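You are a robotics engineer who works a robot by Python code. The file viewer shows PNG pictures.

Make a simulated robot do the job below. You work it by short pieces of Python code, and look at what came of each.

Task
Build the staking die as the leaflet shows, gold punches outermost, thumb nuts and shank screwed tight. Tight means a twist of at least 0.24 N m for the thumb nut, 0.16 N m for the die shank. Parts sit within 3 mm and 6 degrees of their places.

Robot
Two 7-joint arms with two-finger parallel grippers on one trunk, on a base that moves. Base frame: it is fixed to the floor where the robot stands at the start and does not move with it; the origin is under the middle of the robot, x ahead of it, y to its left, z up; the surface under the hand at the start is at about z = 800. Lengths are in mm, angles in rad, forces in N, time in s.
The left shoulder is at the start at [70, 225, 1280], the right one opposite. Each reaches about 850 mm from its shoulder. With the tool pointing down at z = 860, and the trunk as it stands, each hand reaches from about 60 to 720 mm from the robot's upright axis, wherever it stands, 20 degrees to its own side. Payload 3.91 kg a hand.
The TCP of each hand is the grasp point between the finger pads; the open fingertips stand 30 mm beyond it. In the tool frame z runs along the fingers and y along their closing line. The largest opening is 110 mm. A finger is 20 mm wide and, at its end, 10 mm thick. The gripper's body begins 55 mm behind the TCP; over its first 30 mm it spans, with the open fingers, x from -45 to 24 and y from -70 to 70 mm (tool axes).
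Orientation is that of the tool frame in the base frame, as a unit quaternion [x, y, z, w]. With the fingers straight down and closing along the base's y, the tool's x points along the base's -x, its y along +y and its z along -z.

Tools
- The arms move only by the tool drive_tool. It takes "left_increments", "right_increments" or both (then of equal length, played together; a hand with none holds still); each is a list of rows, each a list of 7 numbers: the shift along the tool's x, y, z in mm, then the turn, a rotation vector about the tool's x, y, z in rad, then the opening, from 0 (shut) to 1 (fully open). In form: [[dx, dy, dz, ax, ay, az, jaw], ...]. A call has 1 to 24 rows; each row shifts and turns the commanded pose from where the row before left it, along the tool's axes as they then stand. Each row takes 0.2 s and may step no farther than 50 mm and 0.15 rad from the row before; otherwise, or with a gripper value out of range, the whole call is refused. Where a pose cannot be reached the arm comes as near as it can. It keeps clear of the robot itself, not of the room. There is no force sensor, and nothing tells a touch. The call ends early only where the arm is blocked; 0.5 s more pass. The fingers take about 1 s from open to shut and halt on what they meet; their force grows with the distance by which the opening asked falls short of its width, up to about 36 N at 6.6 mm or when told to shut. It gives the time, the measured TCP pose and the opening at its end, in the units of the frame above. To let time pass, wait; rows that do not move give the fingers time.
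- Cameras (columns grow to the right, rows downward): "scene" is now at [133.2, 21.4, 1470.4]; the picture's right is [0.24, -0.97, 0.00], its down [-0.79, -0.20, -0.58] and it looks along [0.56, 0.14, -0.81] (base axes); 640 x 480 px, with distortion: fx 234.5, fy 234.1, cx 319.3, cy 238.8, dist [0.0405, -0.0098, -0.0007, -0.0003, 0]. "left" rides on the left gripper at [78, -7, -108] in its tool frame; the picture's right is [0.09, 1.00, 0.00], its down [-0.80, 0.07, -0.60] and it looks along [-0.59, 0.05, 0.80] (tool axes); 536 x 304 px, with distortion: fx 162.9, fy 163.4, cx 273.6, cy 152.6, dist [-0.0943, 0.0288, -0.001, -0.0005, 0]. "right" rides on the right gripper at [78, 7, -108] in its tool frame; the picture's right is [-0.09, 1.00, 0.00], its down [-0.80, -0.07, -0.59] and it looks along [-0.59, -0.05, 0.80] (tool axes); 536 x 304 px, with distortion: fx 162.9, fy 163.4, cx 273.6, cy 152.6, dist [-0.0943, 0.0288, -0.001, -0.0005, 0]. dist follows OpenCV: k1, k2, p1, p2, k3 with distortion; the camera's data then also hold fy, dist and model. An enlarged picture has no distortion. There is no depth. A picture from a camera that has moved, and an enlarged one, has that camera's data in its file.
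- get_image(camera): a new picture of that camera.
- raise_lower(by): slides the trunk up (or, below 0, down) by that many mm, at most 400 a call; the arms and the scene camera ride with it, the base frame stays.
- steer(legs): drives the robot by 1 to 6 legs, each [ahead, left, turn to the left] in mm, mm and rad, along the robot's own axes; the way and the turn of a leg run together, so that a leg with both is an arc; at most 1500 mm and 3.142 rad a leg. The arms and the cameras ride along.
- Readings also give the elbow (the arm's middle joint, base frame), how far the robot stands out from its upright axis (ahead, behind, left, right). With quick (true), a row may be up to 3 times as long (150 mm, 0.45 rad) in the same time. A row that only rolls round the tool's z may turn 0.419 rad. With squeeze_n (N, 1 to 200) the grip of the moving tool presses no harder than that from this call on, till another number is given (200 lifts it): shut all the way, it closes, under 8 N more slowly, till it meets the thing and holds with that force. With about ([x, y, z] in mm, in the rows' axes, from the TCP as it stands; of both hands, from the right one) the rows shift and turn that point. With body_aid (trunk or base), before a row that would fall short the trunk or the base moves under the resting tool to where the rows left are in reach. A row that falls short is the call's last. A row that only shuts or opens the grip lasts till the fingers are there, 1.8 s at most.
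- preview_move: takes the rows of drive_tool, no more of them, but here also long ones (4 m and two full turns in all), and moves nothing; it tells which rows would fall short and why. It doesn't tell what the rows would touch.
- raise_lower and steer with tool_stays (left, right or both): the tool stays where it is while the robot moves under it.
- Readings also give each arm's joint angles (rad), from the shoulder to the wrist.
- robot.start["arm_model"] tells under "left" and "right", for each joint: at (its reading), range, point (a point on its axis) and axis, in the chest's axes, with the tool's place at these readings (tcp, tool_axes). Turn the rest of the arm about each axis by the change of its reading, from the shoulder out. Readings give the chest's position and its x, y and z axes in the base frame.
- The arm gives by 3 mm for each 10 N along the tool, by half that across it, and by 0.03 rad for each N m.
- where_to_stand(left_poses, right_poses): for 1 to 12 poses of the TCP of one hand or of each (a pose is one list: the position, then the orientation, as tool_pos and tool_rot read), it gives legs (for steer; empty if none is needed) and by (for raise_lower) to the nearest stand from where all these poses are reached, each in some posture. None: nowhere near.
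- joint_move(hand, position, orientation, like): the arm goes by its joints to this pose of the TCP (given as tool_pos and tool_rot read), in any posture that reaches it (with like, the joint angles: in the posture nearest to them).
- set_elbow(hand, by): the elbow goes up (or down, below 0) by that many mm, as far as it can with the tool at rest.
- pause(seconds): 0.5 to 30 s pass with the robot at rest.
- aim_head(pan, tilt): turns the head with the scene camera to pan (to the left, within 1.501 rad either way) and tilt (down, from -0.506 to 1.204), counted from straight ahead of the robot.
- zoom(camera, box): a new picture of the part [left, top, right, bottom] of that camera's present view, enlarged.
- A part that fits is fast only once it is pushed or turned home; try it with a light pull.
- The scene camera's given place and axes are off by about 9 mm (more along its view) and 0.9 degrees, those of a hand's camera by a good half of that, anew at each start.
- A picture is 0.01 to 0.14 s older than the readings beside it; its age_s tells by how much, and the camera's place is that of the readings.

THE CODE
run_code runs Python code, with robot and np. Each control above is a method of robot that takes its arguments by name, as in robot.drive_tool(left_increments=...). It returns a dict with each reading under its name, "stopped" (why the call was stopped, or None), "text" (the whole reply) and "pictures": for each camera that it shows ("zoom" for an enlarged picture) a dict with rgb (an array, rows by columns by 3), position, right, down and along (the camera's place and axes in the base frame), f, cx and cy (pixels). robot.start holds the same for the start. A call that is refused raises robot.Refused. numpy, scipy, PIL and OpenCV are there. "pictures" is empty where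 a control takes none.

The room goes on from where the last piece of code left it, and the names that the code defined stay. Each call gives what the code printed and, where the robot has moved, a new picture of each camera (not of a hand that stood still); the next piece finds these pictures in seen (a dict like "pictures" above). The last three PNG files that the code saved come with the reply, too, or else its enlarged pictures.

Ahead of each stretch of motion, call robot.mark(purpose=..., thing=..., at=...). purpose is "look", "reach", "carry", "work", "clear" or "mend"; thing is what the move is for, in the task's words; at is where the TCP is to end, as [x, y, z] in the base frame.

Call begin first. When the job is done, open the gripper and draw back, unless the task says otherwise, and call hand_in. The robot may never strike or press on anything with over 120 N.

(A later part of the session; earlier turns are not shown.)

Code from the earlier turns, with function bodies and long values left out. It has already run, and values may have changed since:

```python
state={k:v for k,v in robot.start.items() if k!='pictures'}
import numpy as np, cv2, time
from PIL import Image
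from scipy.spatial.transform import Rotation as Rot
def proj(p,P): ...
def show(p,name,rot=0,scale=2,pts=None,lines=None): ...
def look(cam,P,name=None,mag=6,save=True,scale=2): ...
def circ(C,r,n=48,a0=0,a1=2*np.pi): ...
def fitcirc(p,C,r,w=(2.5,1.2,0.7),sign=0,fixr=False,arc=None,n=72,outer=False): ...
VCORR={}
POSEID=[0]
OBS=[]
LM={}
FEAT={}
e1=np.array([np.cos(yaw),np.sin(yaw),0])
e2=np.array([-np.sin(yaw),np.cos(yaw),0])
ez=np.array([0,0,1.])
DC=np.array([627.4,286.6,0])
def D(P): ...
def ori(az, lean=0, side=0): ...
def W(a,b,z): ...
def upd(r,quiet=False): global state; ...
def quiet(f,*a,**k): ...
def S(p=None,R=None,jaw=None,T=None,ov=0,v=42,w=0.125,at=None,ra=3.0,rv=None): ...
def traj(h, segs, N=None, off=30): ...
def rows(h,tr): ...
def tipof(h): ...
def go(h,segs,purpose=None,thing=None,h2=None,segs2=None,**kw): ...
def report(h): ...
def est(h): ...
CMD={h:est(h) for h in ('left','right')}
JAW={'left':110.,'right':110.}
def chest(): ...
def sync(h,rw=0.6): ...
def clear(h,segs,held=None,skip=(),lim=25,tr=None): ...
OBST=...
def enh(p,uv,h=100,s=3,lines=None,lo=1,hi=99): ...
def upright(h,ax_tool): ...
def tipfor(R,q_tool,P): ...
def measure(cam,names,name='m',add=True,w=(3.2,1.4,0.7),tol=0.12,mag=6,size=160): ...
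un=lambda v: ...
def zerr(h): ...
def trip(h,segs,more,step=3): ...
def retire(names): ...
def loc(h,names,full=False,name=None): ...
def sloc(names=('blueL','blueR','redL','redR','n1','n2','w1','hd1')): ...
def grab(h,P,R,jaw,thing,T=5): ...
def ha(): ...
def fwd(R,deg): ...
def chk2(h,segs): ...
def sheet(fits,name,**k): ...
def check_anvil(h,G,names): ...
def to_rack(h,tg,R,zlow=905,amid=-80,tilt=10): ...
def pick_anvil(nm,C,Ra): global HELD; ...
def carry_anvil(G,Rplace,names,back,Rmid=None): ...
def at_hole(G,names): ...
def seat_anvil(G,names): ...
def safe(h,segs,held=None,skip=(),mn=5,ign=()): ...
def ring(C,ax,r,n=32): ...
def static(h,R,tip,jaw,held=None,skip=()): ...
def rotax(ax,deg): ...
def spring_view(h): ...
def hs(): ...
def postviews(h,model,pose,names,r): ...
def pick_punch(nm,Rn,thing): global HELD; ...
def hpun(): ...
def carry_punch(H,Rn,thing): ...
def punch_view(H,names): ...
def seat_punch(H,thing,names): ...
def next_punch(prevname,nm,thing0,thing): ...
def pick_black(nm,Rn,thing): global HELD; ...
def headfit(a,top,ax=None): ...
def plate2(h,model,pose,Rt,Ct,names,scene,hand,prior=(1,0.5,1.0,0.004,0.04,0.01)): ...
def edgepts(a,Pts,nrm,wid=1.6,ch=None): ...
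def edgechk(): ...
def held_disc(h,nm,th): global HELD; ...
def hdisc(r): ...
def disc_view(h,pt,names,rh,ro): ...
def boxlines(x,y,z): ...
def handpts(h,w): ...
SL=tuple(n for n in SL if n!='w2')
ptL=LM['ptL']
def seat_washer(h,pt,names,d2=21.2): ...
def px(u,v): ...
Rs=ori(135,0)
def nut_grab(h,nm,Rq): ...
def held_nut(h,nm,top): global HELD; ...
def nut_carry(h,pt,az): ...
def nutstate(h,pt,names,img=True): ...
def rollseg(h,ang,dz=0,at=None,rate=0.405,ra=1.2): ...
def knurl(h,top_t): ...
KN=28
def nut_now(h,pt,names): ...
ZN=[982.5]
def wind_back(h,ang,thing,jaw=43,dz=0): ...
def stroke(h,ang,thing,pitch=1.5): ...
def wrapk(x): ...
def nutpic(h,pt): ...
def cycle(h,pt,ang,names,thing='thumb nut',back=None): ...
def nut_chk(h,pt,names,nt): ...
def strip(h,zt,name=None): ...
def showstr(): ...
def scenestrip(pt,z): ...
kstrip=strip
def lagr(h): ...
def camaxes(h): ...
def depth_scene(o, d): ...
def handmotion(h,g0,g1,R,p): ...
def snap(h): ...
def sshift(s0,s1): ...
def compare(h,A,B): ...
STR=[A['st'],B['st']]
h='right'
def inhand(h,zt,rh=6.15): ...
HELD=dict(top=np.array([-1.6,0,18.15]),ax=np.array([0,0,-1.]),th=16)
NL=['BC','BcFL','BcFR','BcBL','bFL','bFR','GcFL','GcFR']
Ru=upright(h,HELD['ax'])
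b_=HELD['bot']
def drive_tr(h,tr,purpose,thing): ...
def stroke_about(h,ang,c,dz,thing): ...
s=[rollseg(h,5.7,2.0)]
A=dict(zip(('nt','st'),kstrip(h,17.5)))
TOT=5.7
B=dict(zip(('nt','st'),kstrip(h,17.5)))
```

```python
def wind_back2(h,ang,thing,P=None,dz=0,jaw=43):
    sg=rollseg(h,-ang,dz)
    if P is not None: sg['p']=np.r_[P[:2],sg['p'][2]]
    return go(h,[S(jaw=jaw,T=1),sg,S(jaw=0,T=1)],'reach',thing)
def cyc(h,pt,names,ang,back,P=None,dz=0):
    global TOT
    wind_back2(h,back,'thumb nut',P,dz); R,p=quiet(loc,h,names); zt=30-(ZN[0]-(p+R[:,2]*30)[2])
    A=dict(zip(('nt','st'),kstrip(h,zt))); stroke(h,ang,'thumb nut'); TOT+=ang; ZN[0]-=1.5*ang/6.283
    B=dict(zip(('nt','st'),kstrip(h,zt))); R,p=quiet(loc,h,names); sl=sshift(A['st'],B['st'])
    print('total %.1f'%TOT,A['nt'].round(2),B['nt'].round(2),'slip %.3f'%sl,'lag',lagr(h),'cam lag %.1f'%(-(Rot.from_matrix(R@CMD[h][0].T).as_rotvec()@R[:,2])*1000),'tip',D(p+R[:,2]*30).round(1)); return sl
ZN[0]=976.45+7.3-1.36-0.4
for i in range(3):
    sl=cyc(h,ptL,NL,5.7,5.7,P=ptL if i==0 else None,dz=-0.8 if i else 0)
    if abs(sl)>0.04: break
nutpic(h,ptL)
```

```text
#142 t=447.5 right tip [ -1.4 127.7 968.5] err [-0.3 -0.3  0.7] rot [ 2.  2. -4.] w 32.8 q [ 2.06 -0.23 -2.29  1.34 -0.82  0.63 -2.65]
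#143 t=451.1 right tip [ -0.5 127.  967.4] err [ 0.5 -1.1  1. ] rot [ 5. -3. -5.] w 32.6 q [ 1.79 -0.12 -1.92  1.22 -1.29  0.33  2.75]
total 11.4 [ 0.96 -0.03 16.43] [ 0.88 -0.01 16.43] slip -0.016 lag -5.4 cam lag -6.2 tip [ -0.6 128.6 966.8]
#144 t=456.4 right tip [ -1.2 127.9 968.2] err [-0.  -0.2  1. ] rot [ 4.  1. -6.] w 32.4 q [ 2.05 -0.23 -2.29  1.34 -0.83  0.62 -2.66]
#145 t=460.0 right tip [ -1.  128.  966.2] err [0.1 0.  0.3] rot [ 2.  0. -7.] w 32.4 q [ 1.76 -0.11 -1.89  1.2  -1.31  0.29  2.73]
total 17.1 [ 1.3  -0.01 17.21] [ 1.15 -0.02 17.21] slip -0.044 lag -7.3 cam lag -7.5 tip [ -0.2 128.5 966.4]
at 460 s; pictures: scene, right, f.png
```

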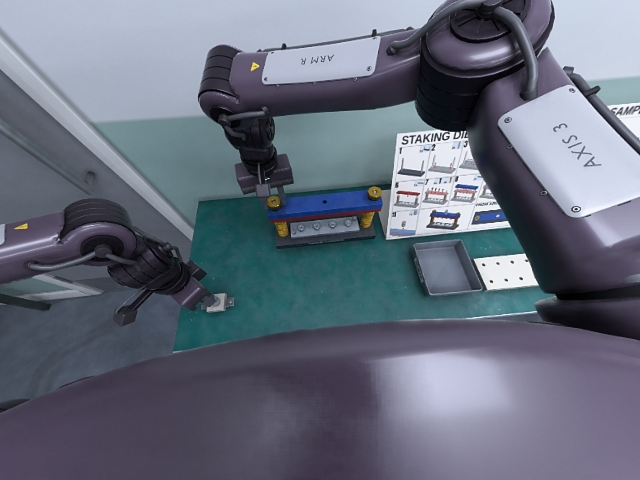

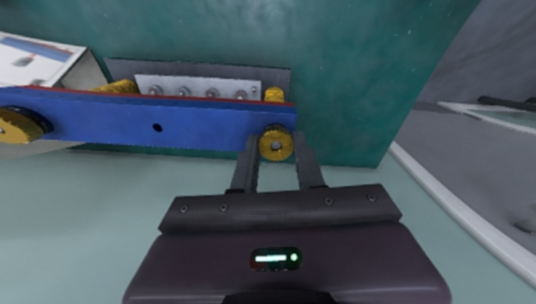

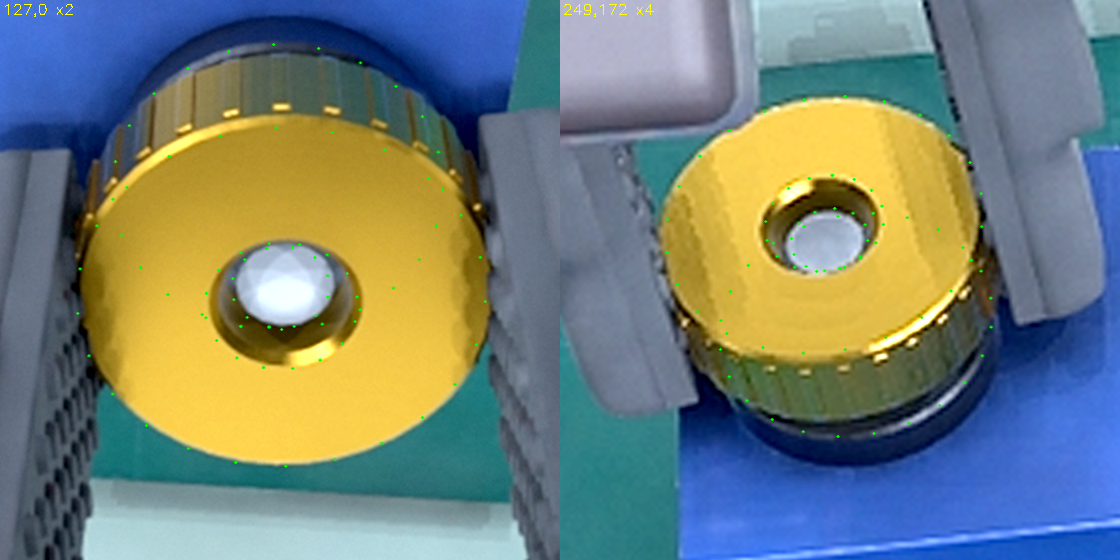

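```python
sl=cyc(h,ptL,NL,5.7,5.7,P=ptL-0.6*e1-0.4*e2,dz=0.3)
nutpic(h,ptL)
assert abs(sl)<0.06
sl=cyc(h,ptL,NL,5.0,5.7,dz=0)
Image.open('f.png').save('a.png'); ZN[0]=977.2; nutpic(h,ptL)
```

```text
#146 t=465.3 right tip [ -0.3 127.6 968.2] err [1.5 0.1 2.6] rot [-2.  2.  2.] w 32.4 q [ 2.03 -0.22 -2.26  1.33 -0.87  0.62 -2.69]
#147 t=468.9 right tip [ -1.3 128.7 967.1] err [0.4 1.1 2.9] rot [ 2. -2. -5.] w 32.4 q [ 1.77 -0.12 -1.9   1.2  -1.31  0.31  2.73]
total 22.8 [ 1.57 -0.05 18.57] [ 1.5  -0.03 18.56] slip 0.003 lag -5.4 cam lag -8.0 tip [  0.1 128.7 966.2]
#148 t=474.3 right tip [ -0.8 127.  965. ] err [ 0.9 -0.6  0.8] rot [2. 2. 2.] w 32.3 q [ 2.03 -0.22 -2.27  1.33 -0.86  0.61 -2.69]
#149 t=477.5 right tip [ -0.3 128.4 964.8] err [1.6 0.9 1.8] rot [-2.  3.  2.] w 33.4 q [ 1.8  -0.13 -1.95  1.21 -1.26  0.35  2.05]
total 27.8 [ 1.35 -0.04 17.84] [ 0.48 -0.05 17.83] slip -0.047 lag 1.6 cam lag 4.5 tip [ -0.8 129.2 964.1]
at 477 s; pictures: scene, right, a.png, f.png
```

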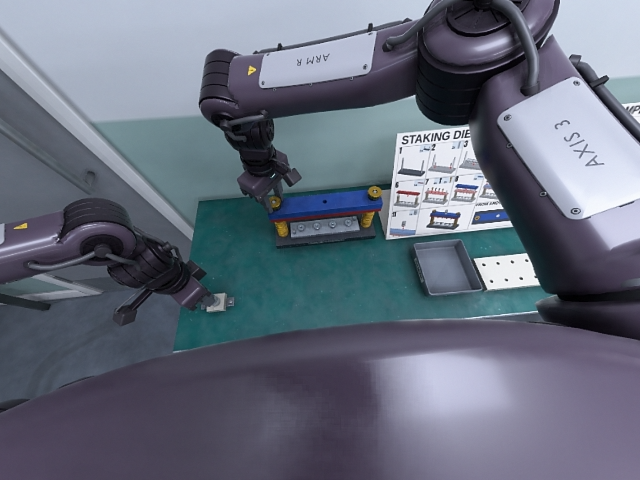

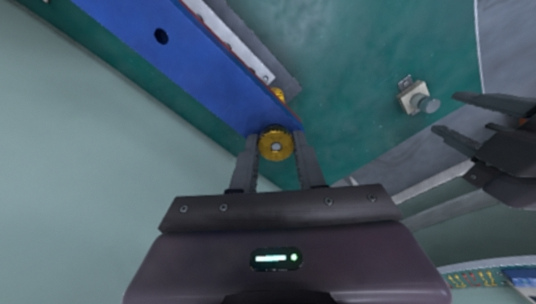

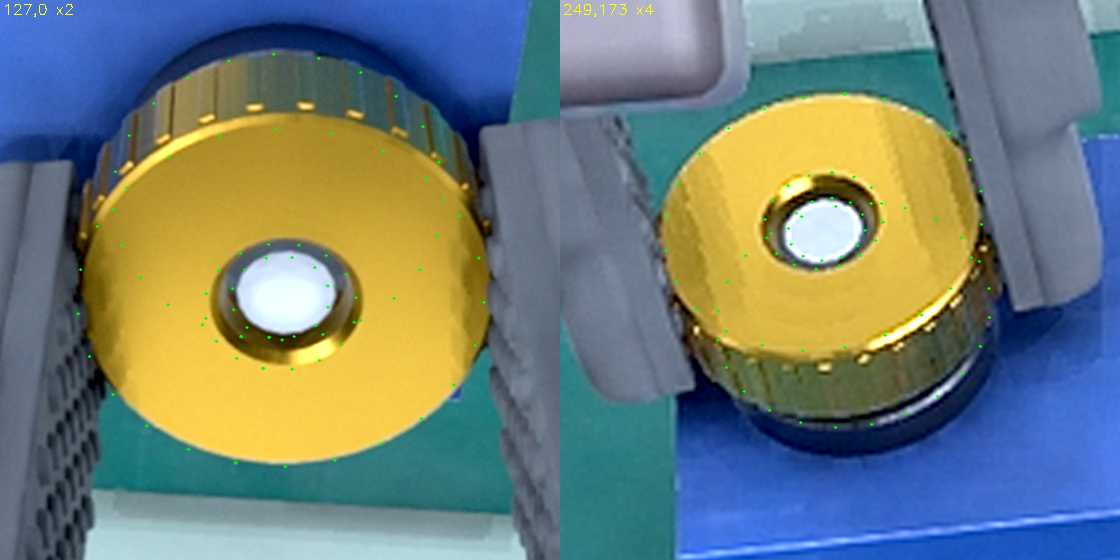

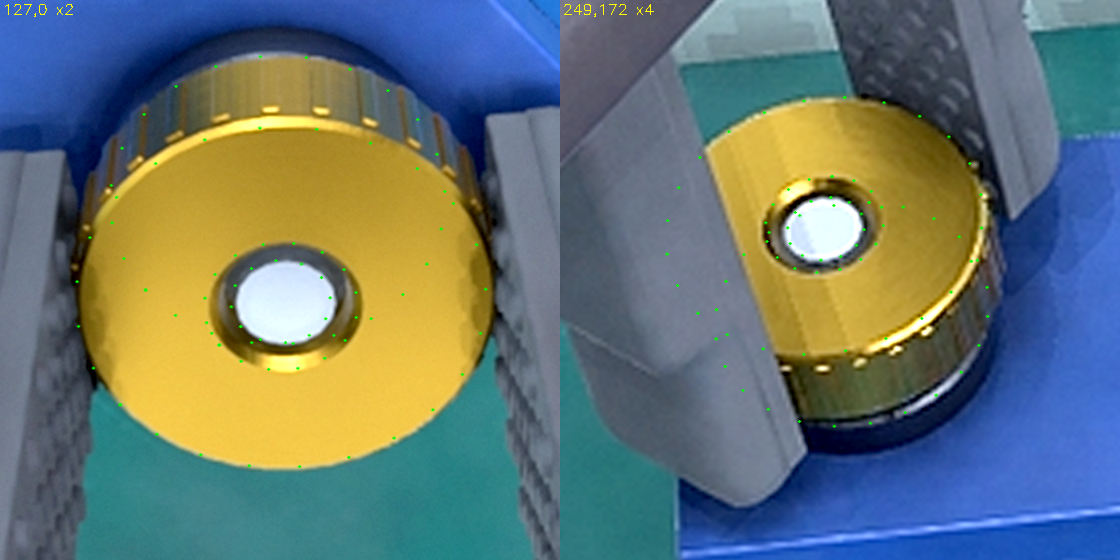

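```python
def twist(h,ang,zt,names,thing='thumb nut'):
    A=dict(zip(('nt','st'),kstrip(h,zt))); stroke(h,ang,thing,pitch=0); B=dict(zip(('nt','st'),kstrip(h,zt))); R,p=quiet(loc,h,names)
    print('ang',round(ang,3),A['nt'].round(2),B['nt'].round(2),'phase %.3f'%sshift(A['st'],B['st']),'lag',lagr(h),'cam lag %.1f'%(-(Rot.from_matrix(R@CMD[h][0].T).as_rotvec()@R[:,2])*1000),'w',state[h+'_gripper_width'])
    STR.extend([A['st'],B['st']])
STR=[]
twist(h,6*np.pi/KN,17.3,NL); twist(h,0.1,17.3,NL); nutpic(h,ptL); showstr()
```

```text
#150 t=478.4 right tip [  0.1 127.9 965.2] err [1.8 0.3 2.2] rot [-0.  0. -2.] w 32.8 q [ 1.75 -0.12 -1.88  1.2  -1.32  0.29  2.69]
ang 0.673 [ 0.87 -0.01 17.3 ] [ 1.24 -0.01 17.3 ] phase 0.000 lag -1.9 cam lag -1.7 w 32.8
#151 t=479.0 right tip [ -0.8 127.7 964.7] err [1.  0.1 1.7] rot [2. 2. 5.] w 32.2 q [ 1.74 -0.12 -1.87  1.18 -1.34  0.27  2.77]
ang 0.1 [ 1.27 -0.01 17.3 ] [ 1.01 -0.06 17.3 ] phase -0.094 lag 5.0 cam lag 6.6 w 32.2
at 479 s; pictures: scene, right, f.png, k.png
```

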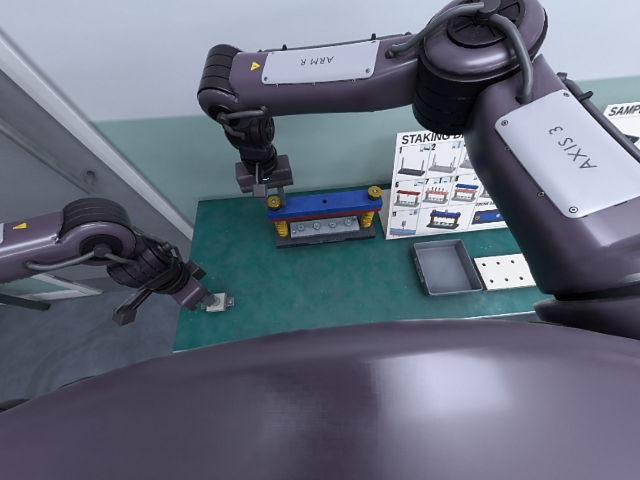

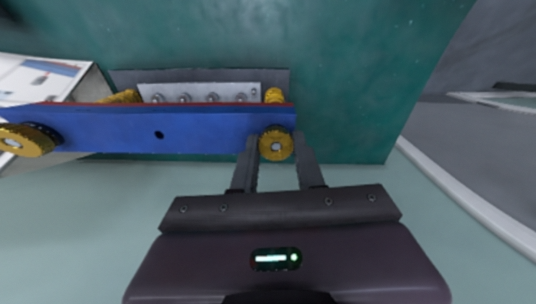

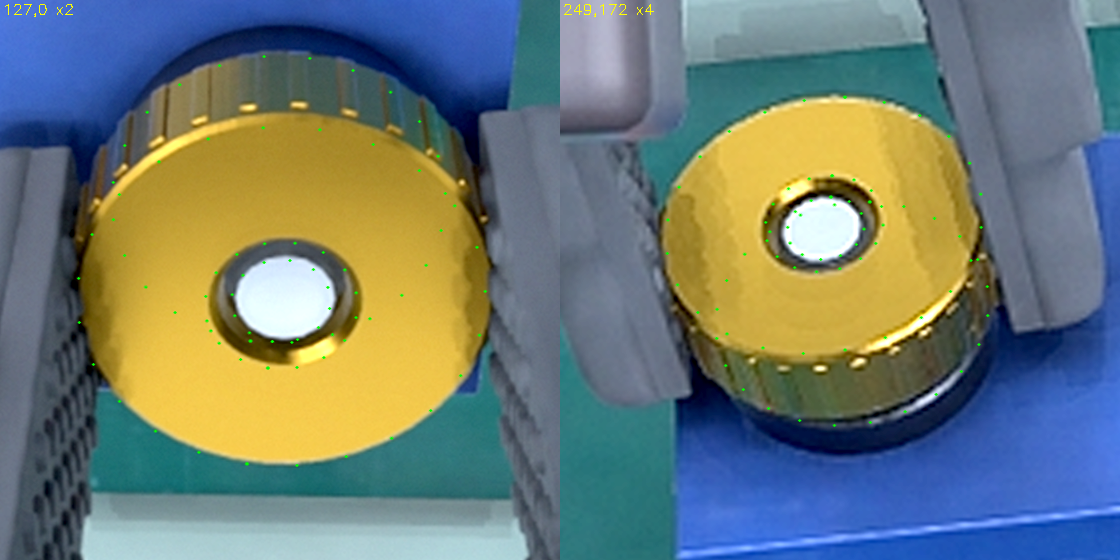

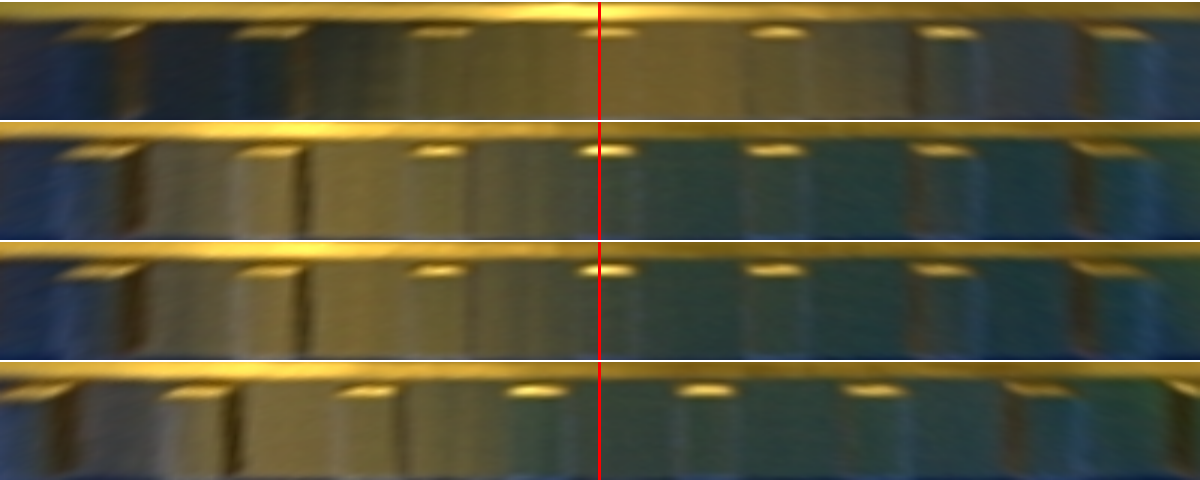

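```python
OBST['nutL']=('c',D(ptL)[:2],17.5,961,977.5)
t0=tipof(h); z1=1000; Rp_=fwd(ori(-150,0),10)
s=[S(jaw=50,T=1),S(p=np.r_[t0[:2],z1],T=4,ra=2),S(p=W(-95,128,z1),at=4,T=7),S(p=W(-95,-235,z1),at=5,T=16),S(R=Rp_,at=5,T=12,ra=1.5),S(jaw=70,at=6,T=4)]
print(chk2(h,s)); go(h,safe(h,s,mn=9),'clear','thumb nut')
quiet(sloc,SL+('BC','BcBL','BcFL'))
b=look('scene',W(0,0,935),'sa',mag=4.5,save=False); show(b,'a',scale=2)
F=measure('scene',['BC','BcFL','BcFR','BcBL'],'m1',add=False)
b=look('scene',LM['sh']-[0,0,20],'sa',save=False); Image.fromarray(enh(b,proj(b,LM['sh']-[0,0,20]),100,4)).save('f.png')
```

```text
(np.float64(0.04), 8, np.float64(0.18), array([ 2.16,  1.23, -2.16,  2.26, -1.33, -0.02,  2.03]))
(21, np.float64(34.2), np.float64(0.044)) [(-7.3, 'finger', 'nutL', 1), (1.0, 'finger', 'postL', 1), (1.4, 'finger', 'wL', 1), (7.1, 'finger', 'blue', 1)]
#152 t=484.7 right tip [ -96.7 -234.1 1002.6] err [-1.8  0.9  2.6] rot [ 1. -2. -6.] w 70.3 q [ 2.19  1.23 -2.17  2.28 -1.34 -0.01  2.06]
s BC      [ -1.08   0.27 955.59] d [-0.03 -0.01] r 5.45 med 0.06 
s BcFL    [-26.16 147.91 955.8 ] d [0.09 0.11] r 6.00 med 0.44 BAD
s BcFR    [ -25.4  -147.48  955.8 ] d [0.1  0.22] r 6.00 med 0.26 BAD
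s BcBL    [ 20.58 149.3  955.85] d [-3.16  1.43] r 6.00 med 0.44 BAD
at 485 s; pictures: scene, right, a.png, m1.png, f.png
```

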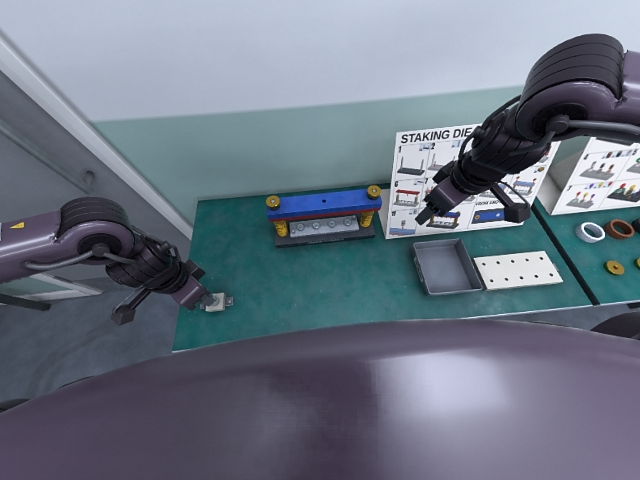

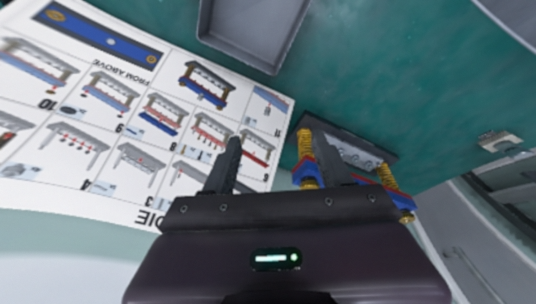

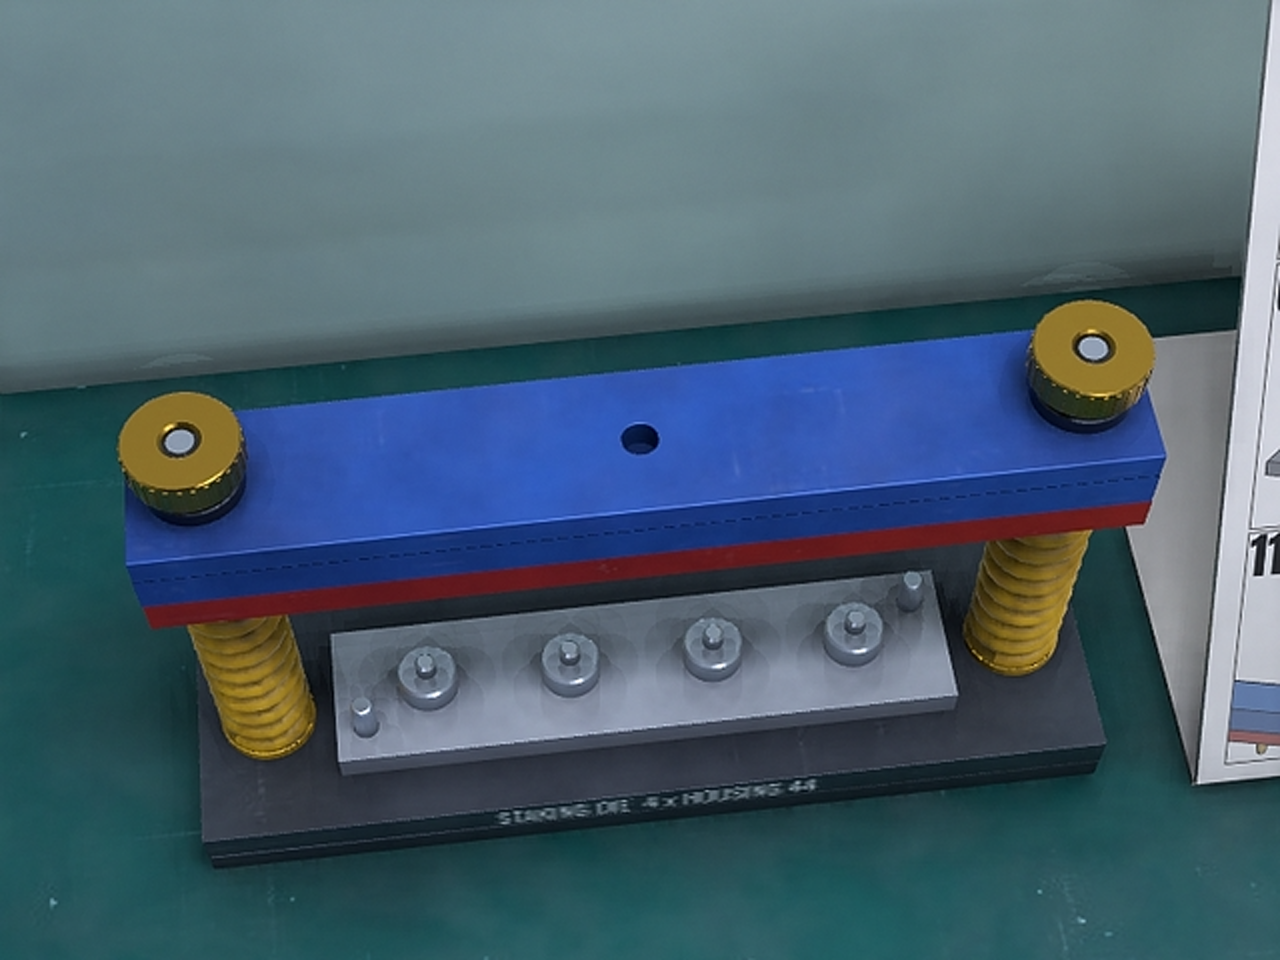

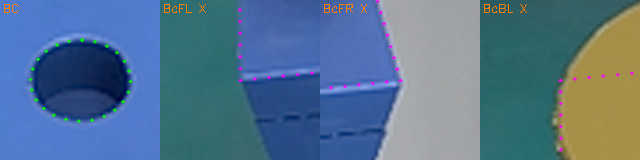

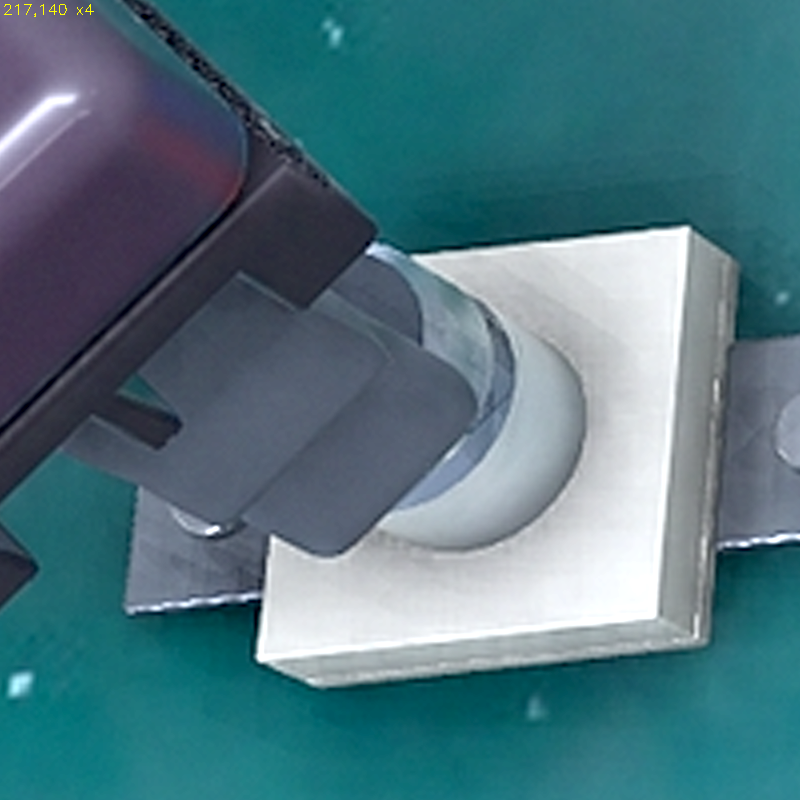

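```python
h='left'
for n,(x,y),sx,sy in (('k1',(-170.6,294.4),-1,1),('k2',(-214.3,294.5),1,1),('k3',(-214.2,338.4),1,-1),('k4',(-170.5,338.3),-1,-1)):
    LM[n]=W(x,y,817.7); FEAT[n]=dict(r=6,da=sx*e1,db=sy*e2,sig=0.5)
F=measure('scene',['k1','k2','k3'],'m1',w=(1.8,1.0,0.7))
for f in F:
    if f['ok']: LM[f['n']]=f['C']
LM['k4']=LM['k1']+LM['k3']-LM['k2']
R,p=loc(h,['k2','k3','k4'],name='m0')
sh=np.r_[((LM['k1']+LM['k3'])/2)[:2],857.7]; print(D(sh))
a=look(h,sh-[0,0,20],'ra',save=False); f=fitcirc(a,sh,11,w=(1.5,0.8,0.5)); print(D(f['C'])-D(sh),f['r'],f['med'])
Image.fromarray(enh(a,proj(a,sh-[0,0,18]),140,3,[circ(sh,11,24),circ(sh-[0,0,1.5],12.5,24),circ(np.r_[sh[:2],817.7],12.5,24)])).save('f.png')
```

```text
s k1      [-170.63  294.81  817.7 ] d [-0.03  0.41] r 6.00 med 0.16 
s k2      [-214.08  295.01  817.7 ] d [0.22 0.51] r 6.00 med 0.17 
s k3      [-213.86  338.5   817.7 ] d [0.34 0.1 ] r 6.00 med 0.18 
pnp left [ 0.21 -0.23  0.13] [-0.89 -0.52  0.12] cost 0.2 3
loc ['k2', 'k3', 'k4'] bad [] tip [-191.97  315.08  882.06] vs cmd [ 0.5  -1.3   0.06] rot [-1.1  6.7 -5.5]
[-192.24  316.65  857.7 ]
[0.07 0.09 0.  ] 10.876809500406743 0.020387040570782666
at 485 s; pictures: m1.png, m0.png, f.png
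```

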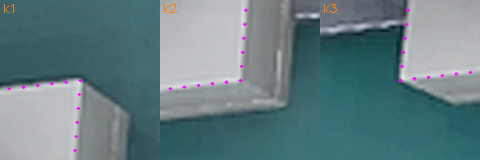

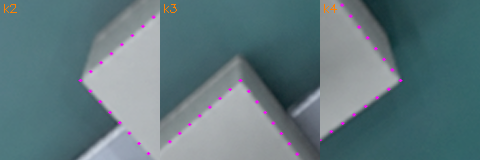

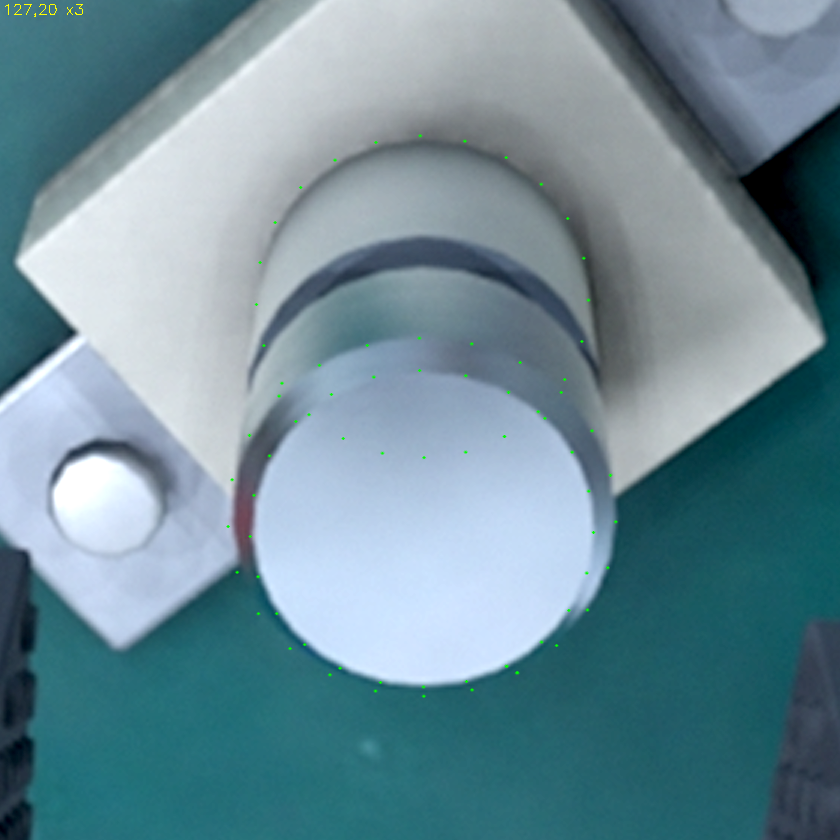

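```python
sh=f['C']; LM['sh']=sh; sync(h,1.0)
grab(h,np.r_[sh[:2],830],Rs,36,'die shank',T=7)
R,p=loc(h,['k2','k3','k4'],name='m0'); print(state['left_gripper_width'])
a=look(h,sh-[0,0,12],'ra',save=False); f=fitcirc(a,sh,10.88,w=(1.5,0.8,0.5)); print(D(f['C'])-D(sh),f['r'],f['med'],'in tool',R.T@(f['C']-p),R.T@ez)
Image.fromarray(enh(a,proj(a,sh-[0,0,14]),150,3,[circ(f['C'],10.88,24),circ(np.r_[sh[:2],817.7],12.2,24)])).save('f.png')
```

```text
#153 t=488.3 left tip [-192.8  317.2  829.2] err [-0.6  0.5 -0.8] rot [-2.  1.  5.] w 24.2 q [ 1.6   1.23 -2.21  2.22 -1.05 -0.35  1.69]
loc [] bad ['k2', 'k3', 'k4'] tip [-193.65  316.27  830.04] vs cmd [-1.48 -0.48  0.04] rot [-3.3  0.3  1.7]
24.2
[-1.83 -0.03  0.  ] 10.821227474618285 0.025876039034288034 in tool [ 0.52 -0.01  2.34] [-0. -0. -1.]
at 488 s; pictures: scene, left, m0.png, f.png
```

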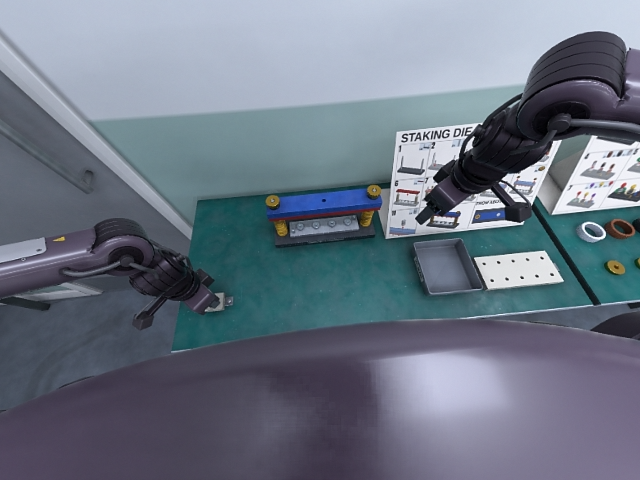

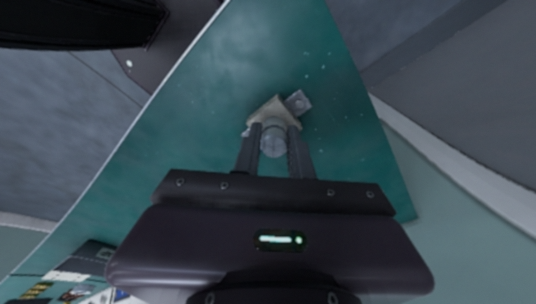

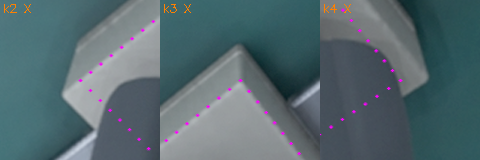

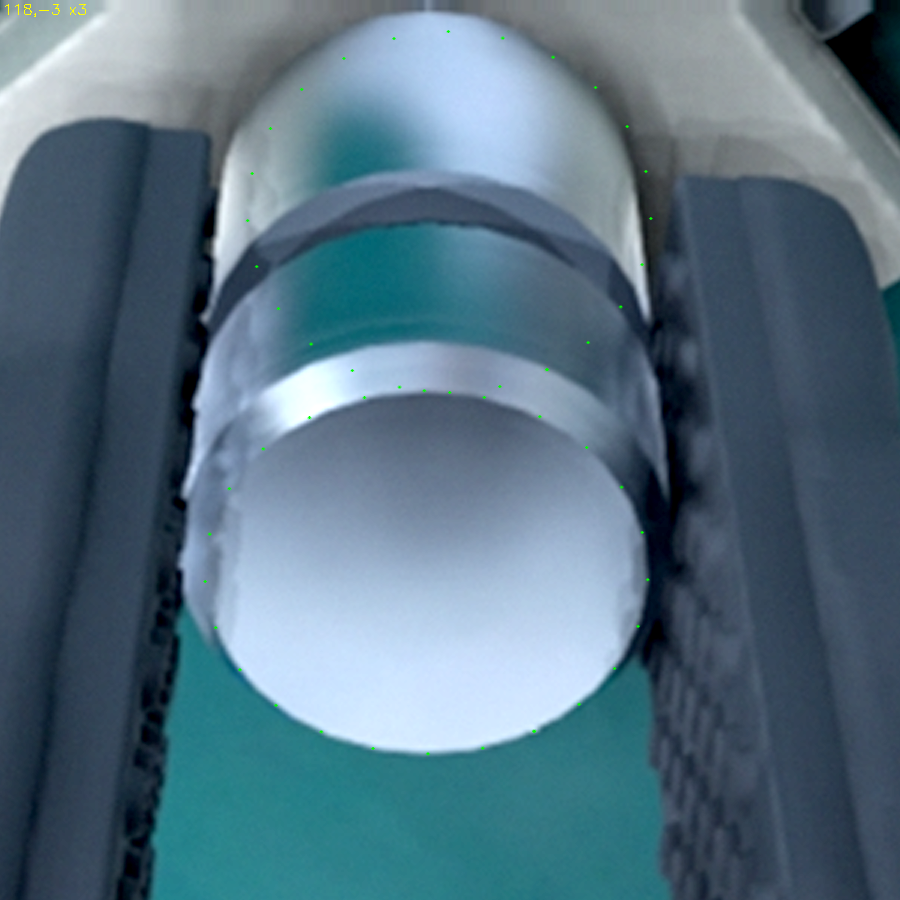

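```python
R,p=est(h); ax=R.T@ez; ax[1]=0; ax=un(ax); top=np.array([0.25,0,2.7]); print(ax)
HELD=dict(top=top,ax=ax,bot=top-40*ax,th=50); OBST.pop('shank'); sync(h,0.3)
BC=LM['BC']; Rt=ori(168,0); Ru=Rot.from_rotvec(np.cross(Rt@ax,ez)).as_matrix()@Rt
tg=tipfor(Ru,HELD['bot'],BC+[0,0,16]); t0=tipof(h); d0=D(t0); dg=D(tg); zc=tg[2]+18
OBST['rhand']=('b',(-120,-235,1100),(90,90,120))
s=[S(p=t0+[0,0,26],T=4,ra=2),S(p=np.r_[t0[:2],zc],at=3,T=11),S(p=W(-75,d0[1],zc),at=4,T=8),S(p=W(-75,dg[1],zc),at=5,T=15),S(R=Ru,at=5,T=12,ra=1.5),S(p=np.r_[tg[:2],zc],at=14,T=8),S(p=tg,at=20,T=4)]
print(chk2(h,s)); trip(h,s,[(Ru,tg-[0,0,18])])
go(h,safe(h,s,hdisc(12.5),skip=('holder','table'),mn=5),'carry','die shank')
NS=['BcFL','BcFR','bFL','bFR','GcFL','GcFR']
R,p=loc(h,NS,name='m0'); quiet(sloc,SL+('BcFL','BcFR'))
def shank_view():
    R,p=est(h); top=R@HELD['top']+p; ax=R@HELD['ax']; bot=R@HELD['bot']+p
    a=look(h,top-ax*20,'ra',save=False,mag=5); f=fitcirc(a,top,10.88,w=(1.2,0.7,0.5)); print('slip',(R.T@(f['C']-top)).round(2),round(f['r'],2),'shoulder vs hole',(D(bot)-D(BC)).round(2),D(DC+ax*1000)[:2])
    L=[ring(top,ax,10.88,24),ring(bot,ax,12.2,24),circ(BC,5.5,16)]
    b=look('scene',bot,'sa',save=False)
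    Image.fromarray(np.hstack([enh(a,proj(a,top-ax*24),140,3,L),enh(b,proj(b,bot+ax*5),70,6,L)])).save('f.png')
shank_view()
```

```text
[-0.  0. -1.]
(np.float64(0.13), 16, np.float64(0.13), array([ 1.9 , -0.02, -2.01,  1.36, -1.2 ,  0.42,  2.74]))
9 every row is in reach
(24, np.float64(39.9), np.float64(0.055)) [(5.7, 'held', 'blue', 24)]
#154 t=494.2 left tip [ -0.4   3.1 985.7] err [0.3 3.  1.4] rot [-2. -2. -0.] w 24.2 q [ 1.88  0.02 -1.97  1.39 -1.23  0.37  2.74]
pnp left [-0.77 -0.06  0.55] [ 5.35 -0.33  4.19] cost 7.0 6
loc ['BcFL', 'BcFR', 'bFL', 'bFR', 'GcFL', 'GcFR'] bad [] tip [  0.31   3.4  985.25] vs cmd [1.07 3.18 0.96] rot [ 2.  -3.1 -0.2]
slip [ 0.02  0.02 -0.  ] 10.88 shoulder vs hole [ 1.11  3.2  16.96] [-3.41 -1.52]
at 494 s; pictures: scene, left, m0.png, f.png
```

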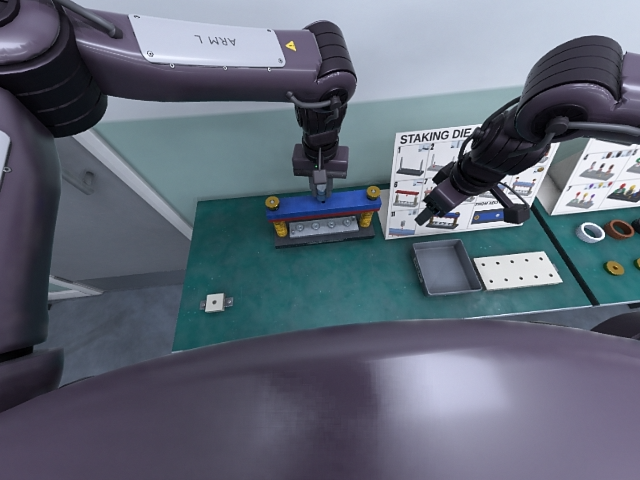

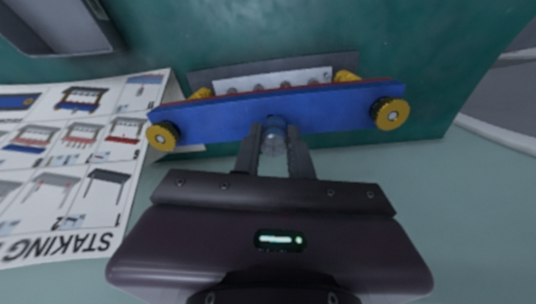

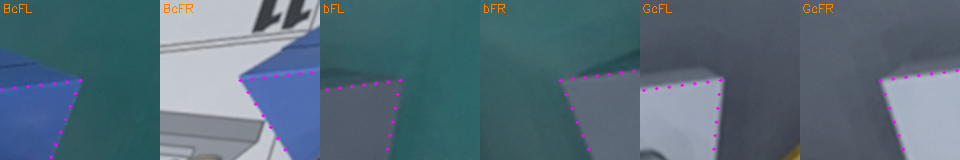

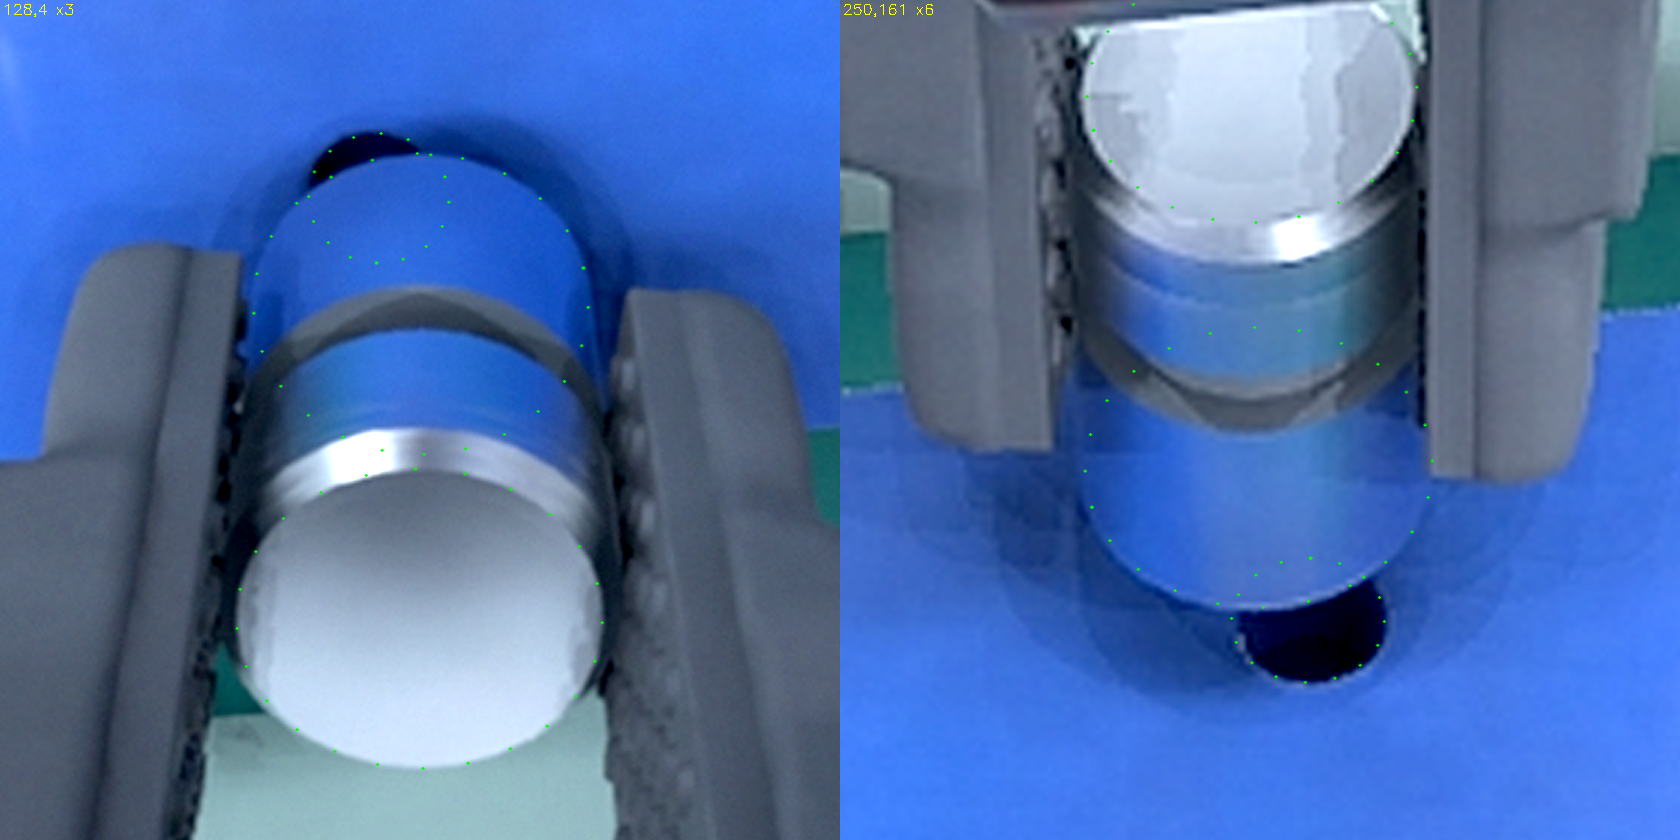

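```python
sync(h,1.0); Ru=upright(h,HELD['ax']); b_=HELD['bot']
go(h,[S(p=tipfor(Ru,b_,BC+[0,0,11.5]),R=Ru,T=4,ra=1.5)],'carry','die shank')
R,p=loc(h,NS); quiet(sloc,SL+('BcFL','BcFR')); shank_view()
```

```text
#155 t=495.5 left tip [ -0.4  -0.7 978.5] err [ 0.3 -0.9 -1.3] rot [-0. -2.  0.] w 24.2 q [ 1.87  0.   -1.97  1.38 -1.23  0.36  2.74]
pnp left [-1.3  -0.37  0.23] [ 3.93 -0.98  2.68] cost 6.6 6
loc ['BcFL', 'BcFR', 'bFL', 'bFR', 'GcFL', 'GcFR'] bad [] tip [ -0.24  -0.71 980.68] vs cmd [ 0.52 -0.94  0.89] rot [ 1.8 -2.5 -0.1]
slip [ 0.01 -0.   -0.  ] 10.87 shoulder vs hole [ 0.56 -0.92 12.39] [-2.78 -1.42]
at 495 s; pictures: scene, left, f.png
```

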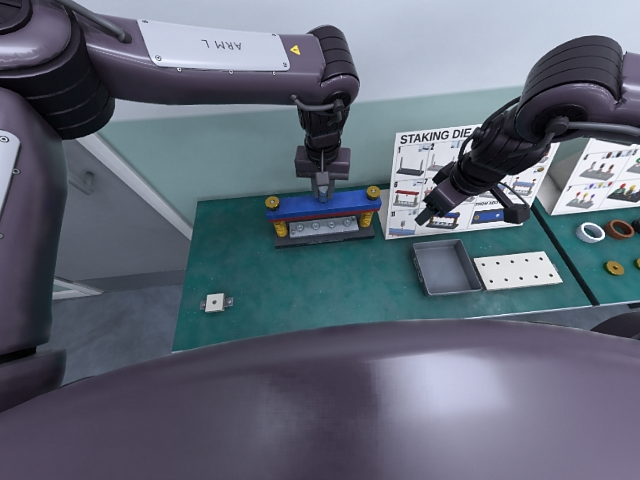

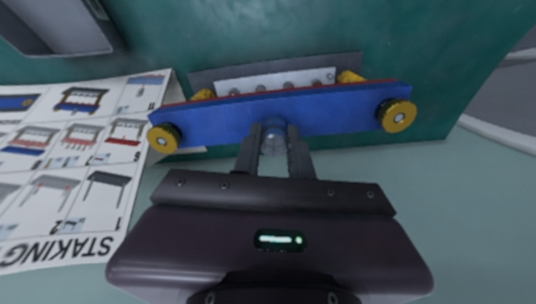

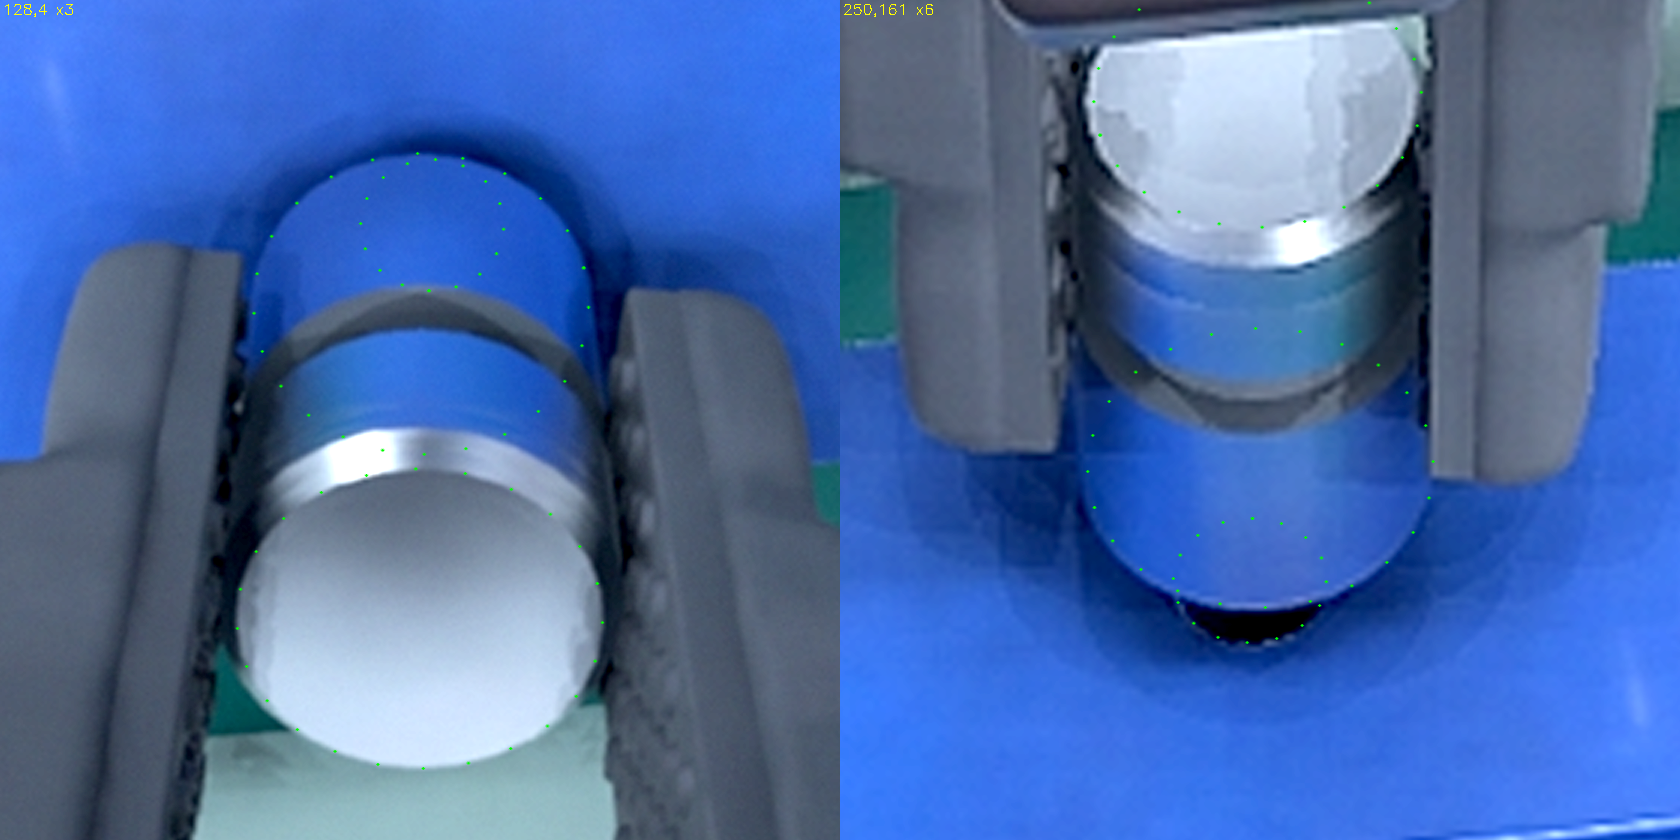

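```python
sync(h,0.6); Ru=upright(h,HELD['ax'])
aim=BC+0.15*e1-0.25*e2
go(h,[S(p=tipfor(Ru,b_,aim+[0,0,10]),R=Ru,T=2,ra=1),S(p=tipfor(Ru,b_,aim+[0,0,3.0]),T=4,ra=1)],'carry','die shank'); print('zerr',zerr(h))
R,p=loc(h,NS); quiet(sloc,SL+('BcFL','BcFR')); shank_view()
```

```text
#156 t=496.9 left tip [ -0.6   0.4 974.4] err [-0.1  0.5  3.1] rot [-2. -2.  0.] w 23.9 q [ 1.86  0.   -1.97  1.37 -1.22  0.35  2.74]
zerr 3.599475102659312
pnp left [-0.66  0.08  0.6 ] [ 2.74 -2.4   1.91] cost 5.5 5
loc ['BcFR', 'bFL', 'bFR', 'GcFL', 'GcFR'] bad ['BcFL'] tip [ -1.88   0.16 976.17] vs cmd [-1.26  0.18  4.88] rot [ 0.2 -4.1 -0.2]
slip [ 0.18 -0.02 -0.  ] 10.87 shoulder vs hole [-1.06 -0.07  7.88] [-4.05  0.47]
at 497 s; pictures: scene, left, f.png
```

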